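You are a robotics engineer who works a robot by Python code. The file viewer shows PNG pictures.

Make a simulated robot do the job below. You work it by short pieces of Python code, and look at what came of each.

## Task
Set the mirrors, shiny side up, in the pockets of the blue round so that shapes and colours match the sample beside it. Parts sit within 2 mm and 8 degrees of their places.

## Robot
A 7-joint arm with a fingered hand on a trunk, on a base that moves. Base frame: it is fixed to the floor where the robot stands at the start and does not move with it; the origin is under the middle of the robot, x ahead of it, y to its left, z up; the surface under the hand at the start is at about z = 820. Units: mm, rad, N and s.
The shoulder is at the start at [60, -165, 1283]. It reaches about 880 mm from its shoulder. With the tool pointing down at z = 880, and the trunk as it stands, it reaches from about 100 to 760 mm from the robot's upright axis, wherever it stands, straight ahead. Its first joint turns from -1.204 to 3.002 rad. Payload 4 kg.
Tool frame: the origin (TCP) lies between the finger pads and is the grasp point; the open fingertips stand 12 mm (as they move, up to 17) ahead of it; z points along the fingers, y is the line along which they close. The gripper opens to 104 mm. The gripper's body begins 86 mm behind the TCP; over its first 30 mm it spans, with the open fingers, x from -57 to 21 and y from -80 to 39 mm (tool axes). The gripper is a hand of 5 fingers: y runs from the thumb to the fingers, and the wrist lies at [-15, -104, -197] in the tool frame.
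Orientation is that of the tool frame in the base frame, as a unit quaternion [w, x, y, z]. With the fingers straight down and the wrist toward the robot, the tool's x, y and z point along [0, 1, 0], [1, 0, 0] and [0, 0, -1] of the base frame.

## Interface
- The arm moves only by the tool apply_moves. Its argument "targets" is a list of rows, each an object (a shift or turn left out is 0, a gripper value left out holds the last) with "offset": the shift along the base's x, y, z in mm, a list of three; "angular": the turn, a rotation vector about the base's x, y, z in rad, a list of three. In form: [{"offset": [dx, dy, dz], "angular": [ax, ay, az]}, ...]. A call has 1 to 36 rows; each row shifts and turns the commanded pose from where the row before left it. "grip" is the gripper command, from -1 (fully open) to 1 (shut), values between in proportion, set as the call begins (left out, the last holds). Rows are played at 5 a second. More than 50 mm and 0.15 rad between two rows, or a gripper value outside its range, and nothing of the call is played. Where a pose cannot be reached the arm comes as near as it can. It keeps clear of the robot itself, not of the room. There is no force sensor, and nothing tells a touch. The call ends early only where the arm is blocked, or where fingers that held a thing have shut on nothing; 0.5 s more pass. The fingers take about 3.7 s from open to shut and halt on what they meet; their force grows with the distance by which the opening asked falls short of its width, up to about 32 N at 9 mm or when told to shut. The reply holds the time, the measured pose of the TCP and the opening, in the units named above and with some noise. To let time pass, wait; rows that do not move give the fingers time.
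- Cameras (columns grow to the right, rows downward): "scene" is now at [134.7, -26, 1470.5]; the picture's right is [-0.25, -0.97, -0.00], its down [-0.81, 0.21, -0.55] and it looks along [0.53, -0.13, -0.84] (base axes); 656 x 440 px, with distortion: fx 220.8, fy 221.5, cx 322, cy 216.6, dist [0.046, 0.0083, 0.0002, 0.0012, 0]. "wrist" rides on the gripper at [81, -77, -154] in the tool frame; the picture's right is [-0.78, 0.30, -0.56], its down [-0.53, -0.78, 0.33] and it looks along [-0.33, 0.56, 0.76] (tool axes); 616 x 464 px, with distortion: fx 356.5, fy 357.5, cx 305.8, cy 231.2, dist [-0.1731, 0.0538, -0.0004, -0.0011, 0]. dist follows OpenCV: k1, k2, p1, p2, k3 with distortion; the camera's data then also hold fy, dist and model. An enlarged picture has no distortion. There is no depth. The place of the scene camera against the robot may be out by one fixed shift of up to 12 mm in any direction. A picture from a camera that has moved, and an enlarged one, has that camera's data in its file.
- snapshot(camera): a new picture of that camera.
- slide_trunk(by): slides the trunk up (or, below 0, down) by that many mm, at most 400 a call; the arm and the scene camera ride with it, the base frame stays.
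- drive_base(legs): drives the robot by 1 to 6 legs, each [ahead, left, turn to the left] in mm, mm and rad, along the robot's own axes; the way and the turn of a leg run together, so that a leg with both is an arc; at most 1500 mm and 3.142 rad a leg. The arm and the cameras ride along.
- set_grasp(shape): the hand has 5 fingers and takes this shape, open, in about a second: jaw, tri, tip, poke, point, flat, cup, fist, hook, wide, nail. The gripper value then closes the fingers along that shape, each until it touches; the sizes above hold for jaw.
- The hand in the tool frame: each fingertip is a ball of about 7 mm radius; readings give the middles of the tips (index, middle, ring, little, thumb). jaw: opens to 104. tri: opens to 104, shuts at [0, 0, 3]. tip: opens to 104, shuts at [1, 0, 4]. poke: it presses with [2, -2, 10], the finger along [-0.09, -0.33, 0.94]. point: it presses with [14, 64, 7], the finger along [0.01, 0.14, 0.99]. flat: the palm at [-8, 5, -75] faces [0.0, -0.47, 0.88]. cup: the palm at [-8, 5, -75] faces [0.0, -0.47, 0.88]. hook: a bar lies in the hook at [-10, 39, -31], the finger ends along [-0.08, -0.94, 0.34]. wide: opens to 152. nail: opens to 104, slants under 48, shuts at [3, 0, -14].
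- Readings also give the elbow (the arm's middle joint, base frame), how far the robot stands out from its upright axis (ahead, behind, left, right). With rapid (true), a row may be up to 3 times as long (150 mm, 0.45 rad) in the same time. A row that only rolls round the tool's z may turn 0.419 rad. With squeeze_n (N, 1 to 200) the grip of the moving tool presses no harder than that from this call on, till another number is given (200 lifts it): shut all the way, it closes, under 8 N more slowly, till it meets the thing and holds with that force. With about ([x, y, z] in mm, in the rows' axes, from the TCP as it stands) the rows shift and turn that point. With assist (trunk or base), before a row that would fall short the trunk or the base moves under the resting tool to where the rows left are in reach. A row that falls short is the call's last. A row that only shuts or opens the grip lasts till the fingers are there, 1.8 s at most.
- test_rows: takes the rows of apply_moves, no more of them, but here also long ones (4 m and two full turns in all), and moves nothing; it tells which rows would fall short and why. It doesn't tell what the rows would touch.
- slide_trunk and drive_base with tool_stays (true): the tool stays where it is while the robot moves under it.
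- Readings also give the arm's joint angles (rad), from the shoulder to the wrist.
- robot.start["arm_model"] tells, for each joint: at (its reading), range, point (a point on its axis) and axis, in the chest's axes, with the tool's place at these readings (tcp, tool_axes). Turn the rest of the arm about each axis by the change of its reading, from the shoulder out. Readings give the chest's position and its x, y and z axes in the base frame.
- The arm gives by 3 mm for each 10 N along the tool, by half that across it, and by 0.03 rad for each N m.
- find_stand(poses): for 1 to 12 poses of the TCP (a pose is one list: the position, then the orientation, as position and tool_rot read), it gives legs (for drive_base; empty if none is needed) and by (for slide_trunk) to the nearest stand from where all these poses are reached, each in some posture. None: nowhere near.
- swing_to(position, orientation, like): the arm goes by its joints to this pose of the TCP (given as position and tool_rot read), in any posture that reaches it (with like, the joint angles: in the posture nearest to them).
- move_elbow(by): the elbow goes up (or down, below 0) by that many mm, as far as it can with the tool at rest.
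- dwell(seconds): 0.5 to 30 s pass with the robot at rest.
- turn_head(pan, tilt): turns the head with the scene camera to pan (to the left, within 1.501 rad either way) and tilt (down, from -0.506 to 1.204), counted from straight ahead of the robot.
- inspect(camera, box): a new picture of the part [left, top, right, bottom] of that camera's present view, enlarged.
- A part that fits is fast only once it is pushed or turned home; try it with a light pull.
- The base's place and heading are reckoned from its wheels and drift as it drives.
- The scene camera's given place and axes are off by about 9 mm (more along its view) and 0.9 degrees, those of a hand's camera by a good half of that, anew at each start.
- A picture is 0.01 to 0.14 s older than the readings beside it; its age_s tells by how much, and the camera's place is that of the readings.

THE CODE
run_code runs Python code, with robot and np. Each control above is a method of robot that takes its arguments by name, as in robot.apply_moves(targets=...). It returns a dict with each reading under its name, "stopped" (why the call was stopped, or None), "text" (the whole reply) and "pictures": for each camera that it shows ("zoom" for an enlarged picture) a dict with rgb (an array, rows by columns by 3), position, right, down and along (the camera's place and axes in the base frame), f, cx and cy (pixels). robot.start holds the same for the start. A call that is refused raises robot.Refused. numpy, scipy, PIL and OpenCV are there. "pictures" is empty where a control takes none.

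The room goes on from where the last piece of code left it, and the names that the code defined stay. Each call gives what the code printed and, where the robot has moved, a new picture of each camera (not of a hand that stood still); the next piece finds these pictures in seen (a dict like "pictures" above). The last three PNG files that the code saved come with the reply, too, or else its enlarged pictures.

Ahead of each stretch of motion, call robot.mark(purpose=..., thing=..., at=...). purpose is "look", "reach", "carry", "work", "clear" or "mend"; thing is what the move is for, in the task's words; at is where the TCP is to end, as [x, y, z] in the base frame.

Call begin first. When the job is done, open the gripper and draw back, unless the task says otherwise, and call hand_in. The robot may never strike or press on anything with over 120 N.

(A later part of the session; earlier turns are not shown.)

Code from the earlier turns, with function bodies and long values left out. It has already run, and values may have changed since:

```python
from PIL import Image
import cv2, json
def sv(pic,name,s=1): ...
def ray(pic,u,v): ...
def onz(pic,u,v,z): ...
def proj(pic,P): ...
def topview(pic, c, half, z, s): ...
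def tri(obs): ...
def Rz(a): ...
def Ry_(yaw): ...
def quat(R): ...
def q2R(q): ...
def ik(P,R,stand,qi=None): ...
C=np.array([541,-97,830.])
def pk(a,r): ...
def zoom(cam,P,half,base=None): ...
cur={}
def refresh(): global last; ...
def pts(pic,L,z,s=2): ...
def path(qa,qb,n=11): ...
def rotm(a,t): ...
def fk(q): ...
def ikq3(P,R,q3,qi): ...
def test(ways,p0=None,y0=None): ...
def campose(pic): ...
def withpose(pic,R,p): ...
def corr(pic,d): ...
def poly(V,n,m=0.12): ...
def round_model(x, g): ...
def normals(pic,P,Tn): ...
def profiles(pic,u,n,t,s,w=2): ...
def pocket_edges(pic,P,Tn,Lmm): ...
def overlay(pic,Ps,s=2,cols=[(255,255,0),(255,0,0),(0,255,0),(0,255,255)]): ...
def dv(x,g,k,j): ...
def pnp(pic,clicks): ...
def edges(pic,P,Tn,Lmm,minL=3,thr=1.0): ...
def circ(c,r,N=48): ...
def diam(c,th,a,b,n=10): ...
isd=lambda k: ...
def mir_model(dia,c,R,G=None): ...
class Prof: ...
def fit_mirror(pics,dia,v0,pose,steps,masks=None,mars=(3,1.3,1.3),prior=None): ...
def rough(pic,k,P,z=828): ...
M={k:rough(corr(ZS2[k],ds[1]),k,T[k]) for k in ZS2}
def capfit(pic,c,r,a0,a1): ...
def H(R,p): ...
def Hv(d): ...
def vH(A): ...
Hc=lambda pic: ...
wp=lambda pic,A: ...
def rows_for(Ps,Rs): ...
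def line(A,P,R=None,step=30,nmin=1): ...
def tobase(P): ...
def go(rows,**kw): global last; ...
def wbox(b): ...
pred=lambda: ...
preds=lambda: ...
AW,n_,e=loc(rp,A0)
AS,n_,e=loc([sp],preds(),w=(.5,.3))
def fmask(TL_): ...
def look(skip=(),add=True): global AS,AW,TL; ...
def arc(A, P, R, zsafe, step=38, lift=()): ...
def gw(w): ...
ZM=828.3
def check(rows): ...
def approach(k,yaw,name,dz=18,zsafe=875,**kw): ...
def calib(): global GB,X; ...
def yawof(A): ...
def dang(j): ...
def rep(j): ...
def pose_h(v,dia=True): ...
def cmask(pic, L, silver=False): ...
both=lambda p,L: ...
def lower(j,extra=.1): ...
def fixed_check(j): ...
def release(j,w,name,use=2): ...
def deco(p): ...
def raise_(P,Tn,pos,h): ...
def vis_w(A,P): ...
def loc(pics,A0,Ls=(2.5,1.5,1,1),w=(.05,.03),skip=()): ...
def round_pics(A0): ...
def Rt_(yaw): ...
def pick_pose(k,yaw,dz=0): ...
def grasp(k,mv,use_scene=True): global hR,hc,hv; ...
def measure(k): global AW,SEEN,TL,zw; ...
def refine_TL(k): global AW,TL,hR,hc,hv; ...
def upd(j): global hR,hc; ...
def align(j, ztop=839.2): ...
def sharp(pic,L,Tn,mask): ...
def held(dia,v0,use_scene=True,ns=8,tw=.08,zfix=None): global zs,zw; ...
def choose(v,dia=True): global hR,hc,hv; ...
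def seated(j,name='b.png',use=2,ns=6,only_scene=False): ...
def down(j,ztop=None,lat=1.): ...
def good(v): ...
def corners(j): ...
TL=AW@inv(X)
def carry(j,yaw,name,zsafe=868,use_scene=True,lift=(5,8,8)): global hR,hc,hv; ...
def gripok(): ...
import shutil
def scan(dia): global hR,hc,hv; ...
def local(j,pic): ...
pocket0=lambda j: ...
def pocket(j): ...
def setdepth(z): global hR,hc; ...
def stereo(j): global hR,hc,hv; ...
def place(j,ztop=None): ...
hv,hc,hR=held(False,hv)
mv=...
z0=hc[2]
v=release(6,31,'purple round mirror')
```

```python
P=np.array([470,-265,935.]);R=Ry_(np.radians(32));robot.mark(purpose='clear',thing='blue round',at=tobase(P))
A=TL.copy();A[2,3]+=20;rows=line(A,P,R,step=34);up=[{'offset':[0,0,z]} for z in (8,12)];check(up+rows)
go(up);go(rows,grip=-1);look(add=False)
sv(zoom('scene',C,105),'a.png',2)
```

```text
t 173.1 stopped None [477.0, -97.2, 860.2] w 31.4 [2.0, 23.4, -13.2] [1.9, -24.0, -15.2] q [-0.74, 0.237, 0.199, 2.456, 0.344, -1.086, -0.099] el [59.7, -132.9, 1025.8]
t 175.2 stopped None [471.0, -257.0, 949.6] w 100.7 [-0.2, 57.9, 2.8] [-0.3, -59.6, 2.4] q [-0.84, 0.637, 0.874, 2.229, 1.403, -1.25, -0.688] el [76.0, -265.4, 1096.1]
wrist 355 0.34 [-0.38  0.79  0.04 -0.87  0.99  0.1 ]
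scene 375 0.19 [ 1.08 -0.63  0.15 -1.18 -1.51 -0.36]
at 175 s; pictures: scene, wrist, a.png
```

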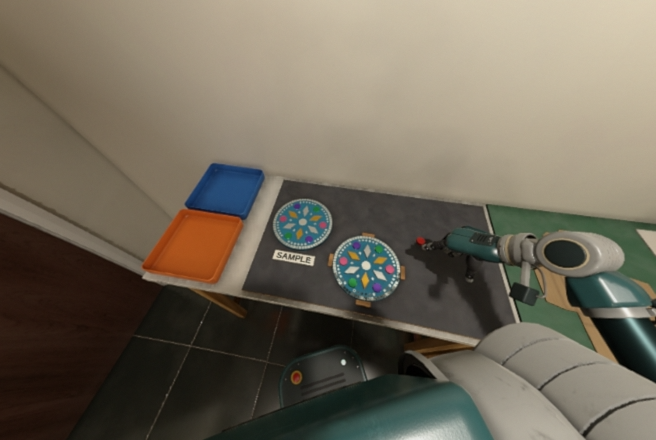

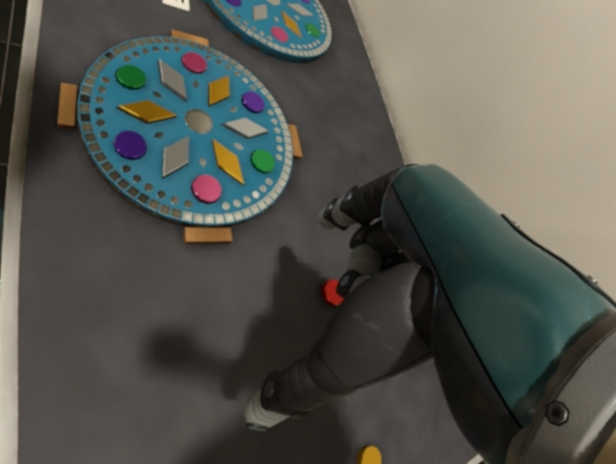

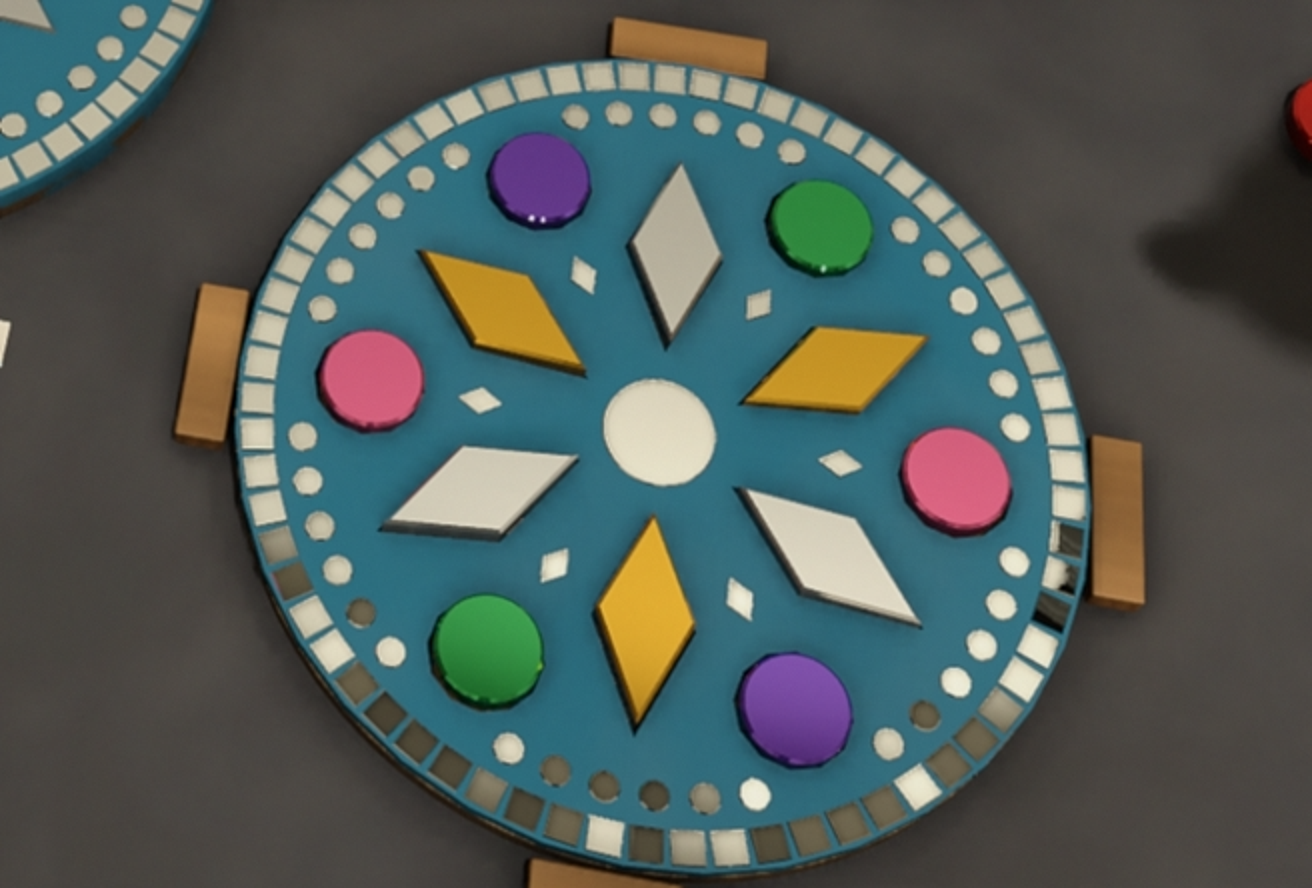

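```python
BIAS={};ims=[]
for j in range(12):
    v=seated(j,'t.png',ns=4)
    if j in(1,3,7): ims.append(np.array(Image.open('t.png')))
sv(np.vstack(ims),'b.png',.8)
a=topview(wp(zoom('scene',[745,65,830],120),AS),[739.2,61.6],110,830,3);b=topview(wp(zoom('scene',C,110),AS),C,110,832,3);sv(np.hstack([a,b]),'a.png')
sv(wbox([85,45,300,206]),'c.png',2)
for k in ['red','goldc']:
    z=wp(wbox([300,255,403,332]) if k=='red' else wbox([320,387,423,464]),AW);print(k,proj(wp(cur['wrist'],AW),M[k][:3]).round())
```

```text
seated 0 [ -0.08  -0.22 834.04  -0.14  -0.28  -0.     4.59] -2.799
seated 1 [ -0.19  -0.13 833.9    0.76   0.35   0.62   5.13] -3.434
seated 2 [ -0.41  -0.55 834.12   0.16  -0.3    0.69   4.05] -2.995
seated 3 [ -0.11   0.13 835.21  -3.05   2.88  -1.49   6.02] -3.156
seated 3 [  0.11  -0.19 834.45  -0.74  -0.23  -1.13   5.07] -3.028
seated 4 [  0.36  -0.61 834.11  -0.45  -0.27   0.11   4.38] -2.308
seated 4 [  0.66   0.05 833.31  -0.26  -0.43  -0.     4.47] -2.101
seated 5 [  0.63  -0.62 834.48   0.09   2.13   1.69   4.79] -2.81
seated 5 [ -0.06  -0.5  834.21   2.29  -2.09   0.26   4.11] -2.638
seated 6 [ -0.35   0.01 834.02  -0.37  -0.02   0.     5.09] -2.646
seated 7 [ -0.34  -0.02 833.97  -0.97  -1.12  -0.31   5.83] -3.467
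seated 8 [  0.48   0.17 833.97   0.09  -0.69   0.     6.05] -2.984
seated 9 [ -0.26   0.28 833.37  -1.01  -0.81  -1.01   3.85] -3.3
seated 10 [ -0.46  -0.38 833.93  -0.56  -0.04   0.01   4.34] -2.697
seated 11 [  0.69  -0.22 833.72  -0.07  -0.86   0.63   4.92] -3.127
red [336. 292.]
goldc [372. 460.]
at 175 s; pictures: b.png, a.png, c.png
```

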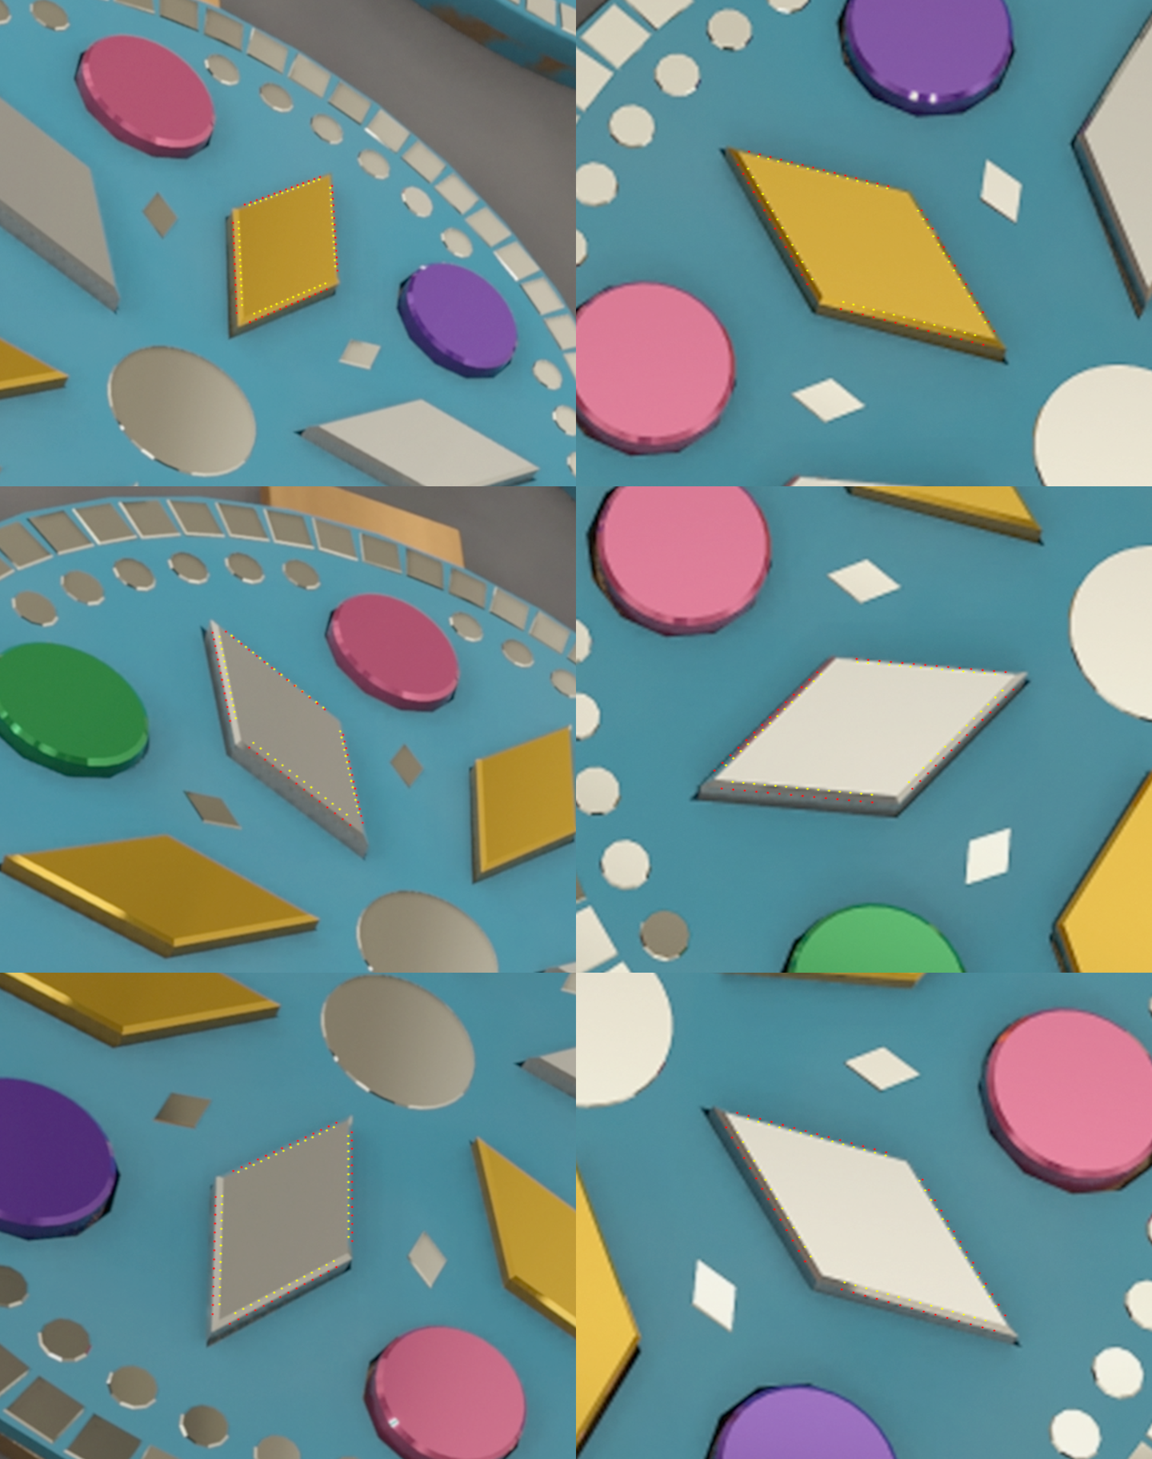

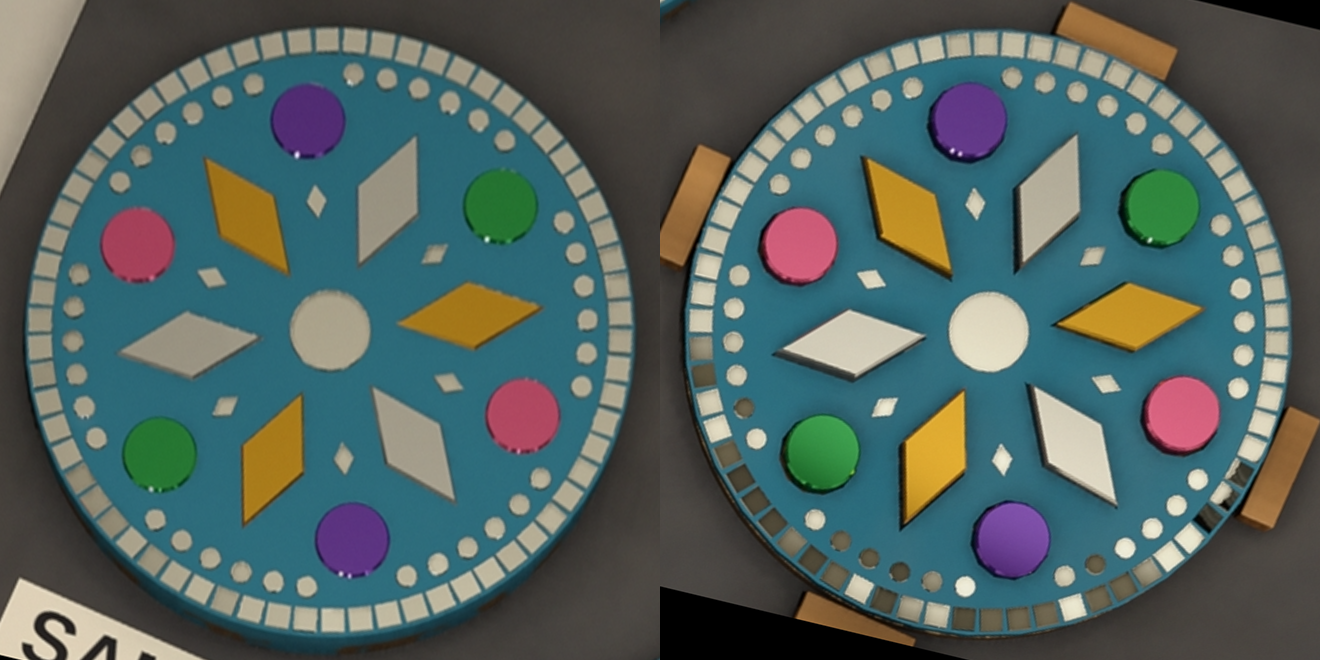

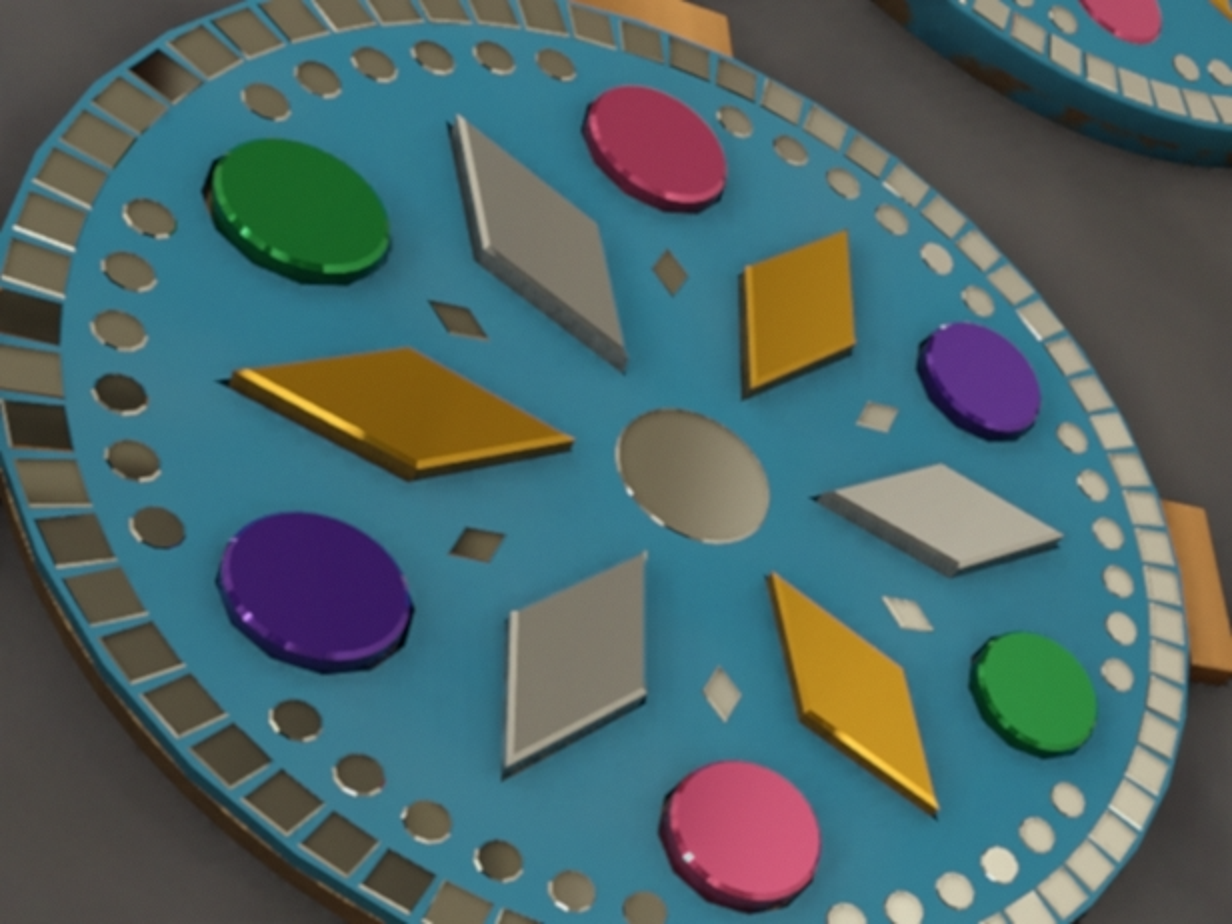

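```python
PZ={};rowsim=[]
for j in (3,9):
    P=pocket(j)+[0,0,3];u=proj(wp(cur['wrist'],AW),P)
    pw=wp(wbox([u[0]-36,u[1]-27,u[0]+36,u[1]+27]),AW);ps=wp(zoom('scene',np.array(tobase(P))-[0,0,15],22),AS);PZ[j]=(pw,ps)
def rect(pic,j,z,s=20):
    a=np.arange(-31*s,31*s)/s;b=-np.arange(-19*s,19*s)/s;A,B=np.meshgrid(a,b);Pw=np.stack([A,B,0*A],-1)@Rz(np.radians(6+30*j)).T+np.r_[pocket(j)[:2],z]
    uv=proj(pic,Pw).astype(np.float32);return cv2.remap(np.asarray(pic['rgb']).astype(np.uint8),uv[...,0],uv[...,1],cv2.INTER_CUBIC)
sv(PZ[3][0],'a.png',2);sv(PZ[3][1],'b.png',2)
sv(np.vstack([rect(p,3,833.2) for p in PZ[3]]),'c.png')
```

```text
at 175 s; pictures: a.png, b.png, c.png
```

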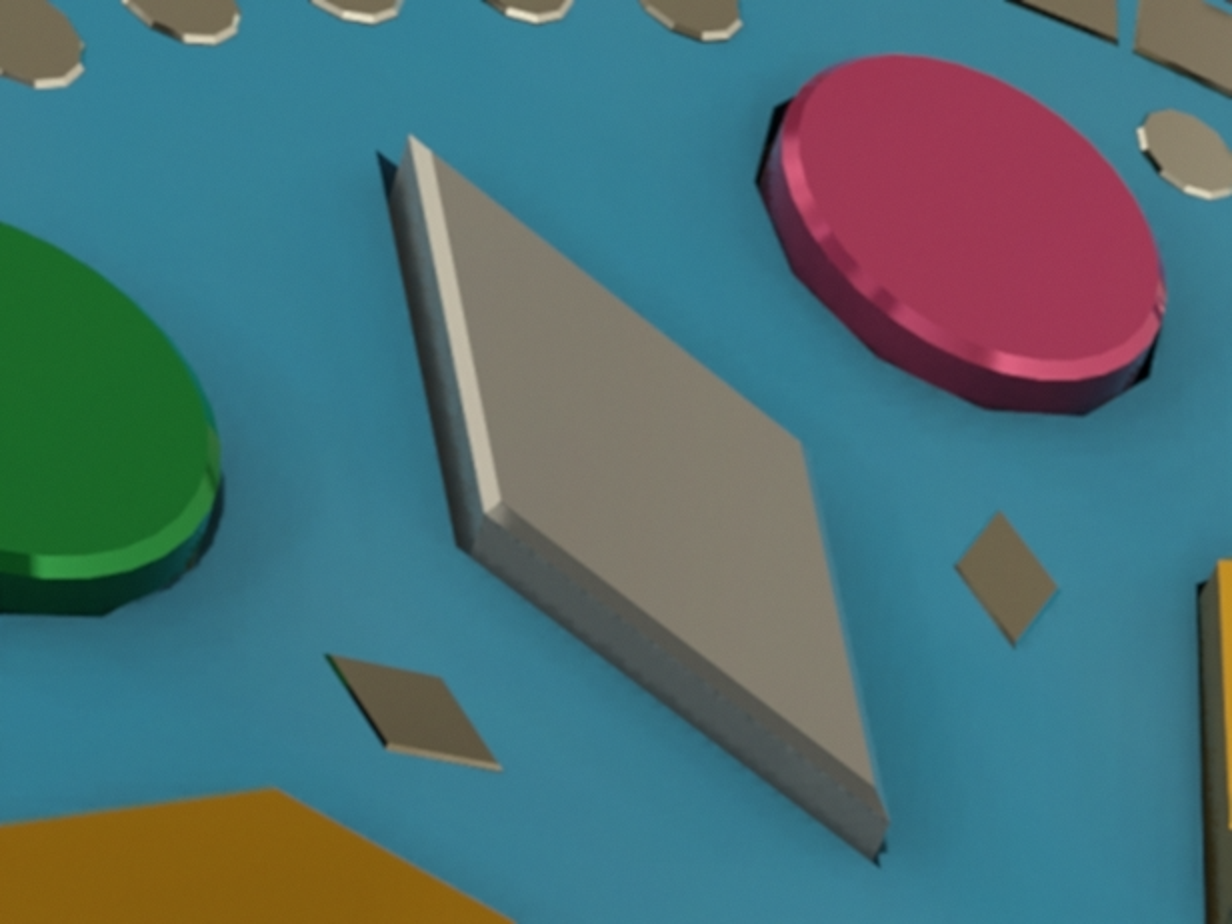

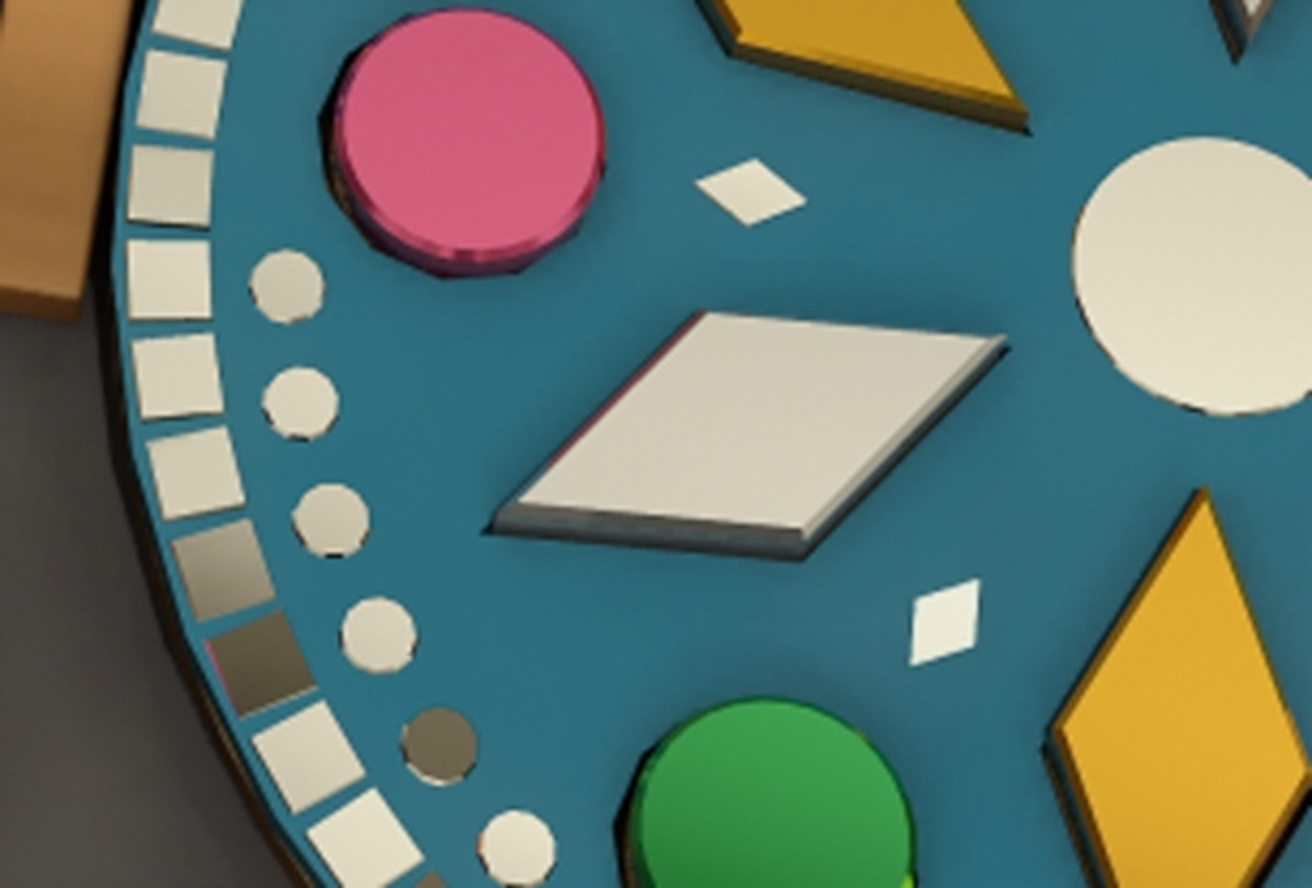

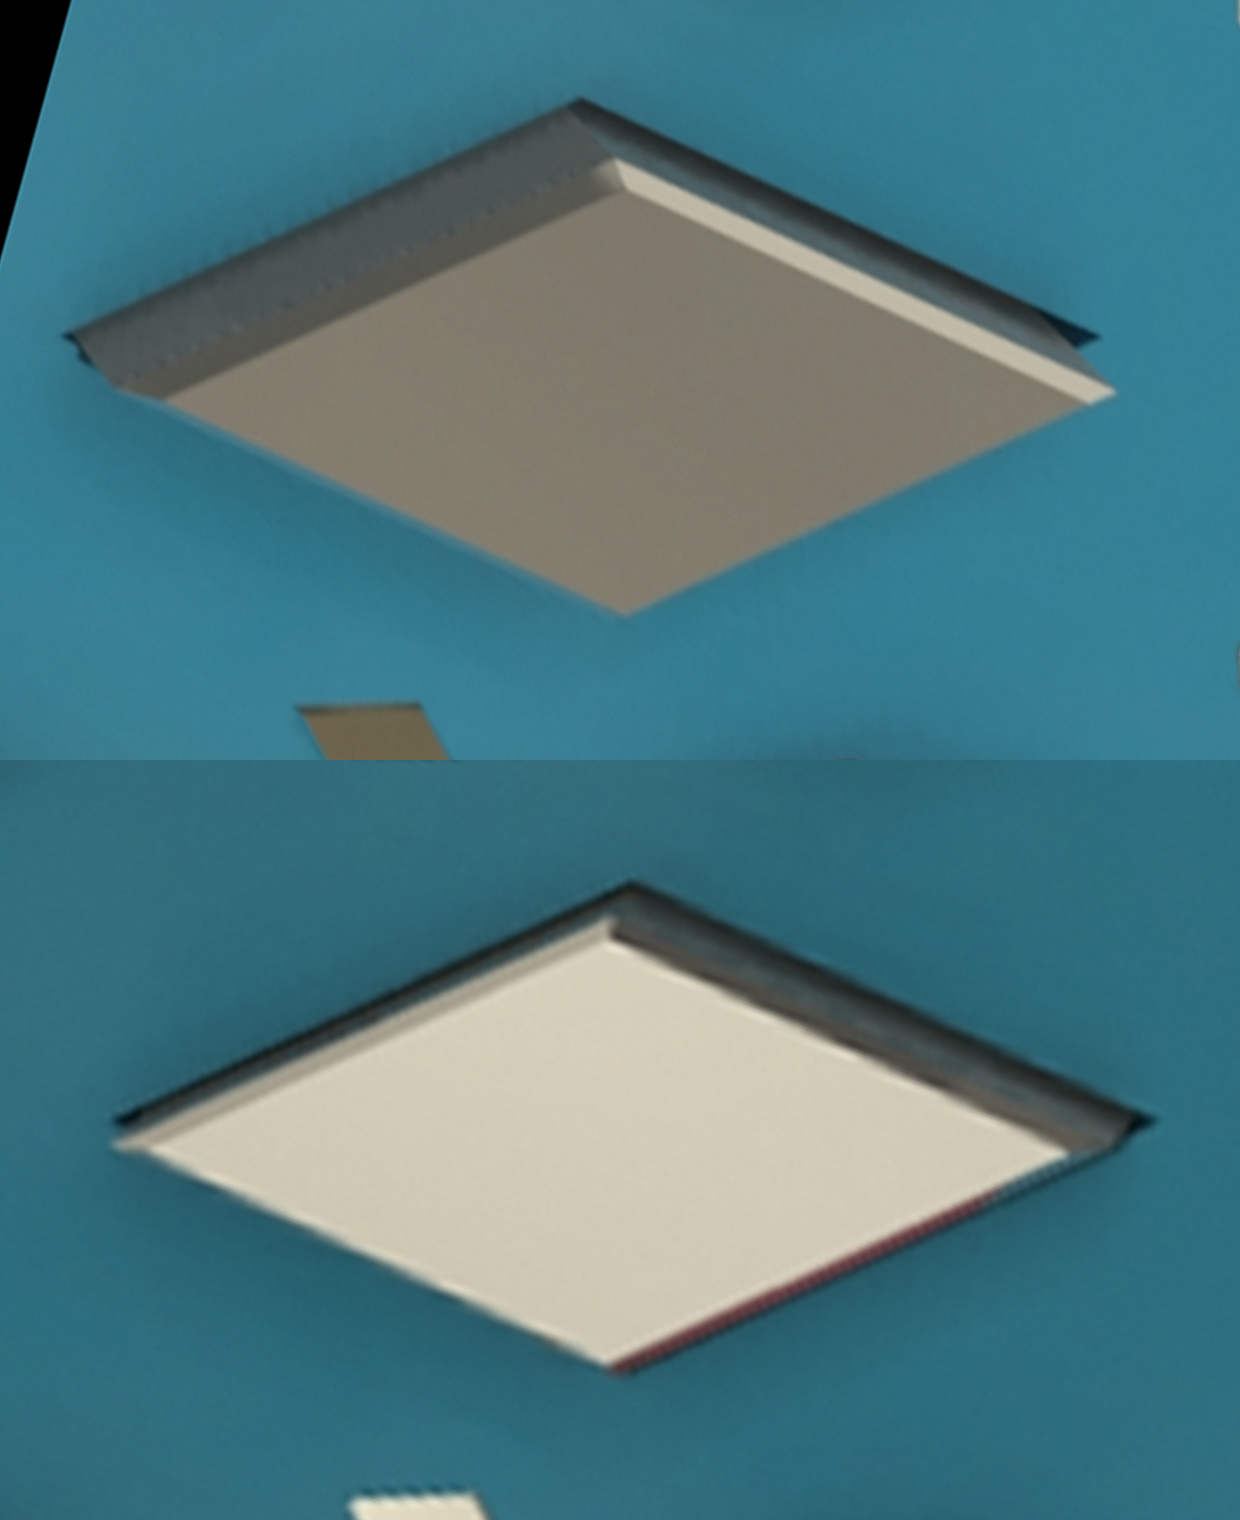

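Request:
hand_in()

```text
Handed in.
```

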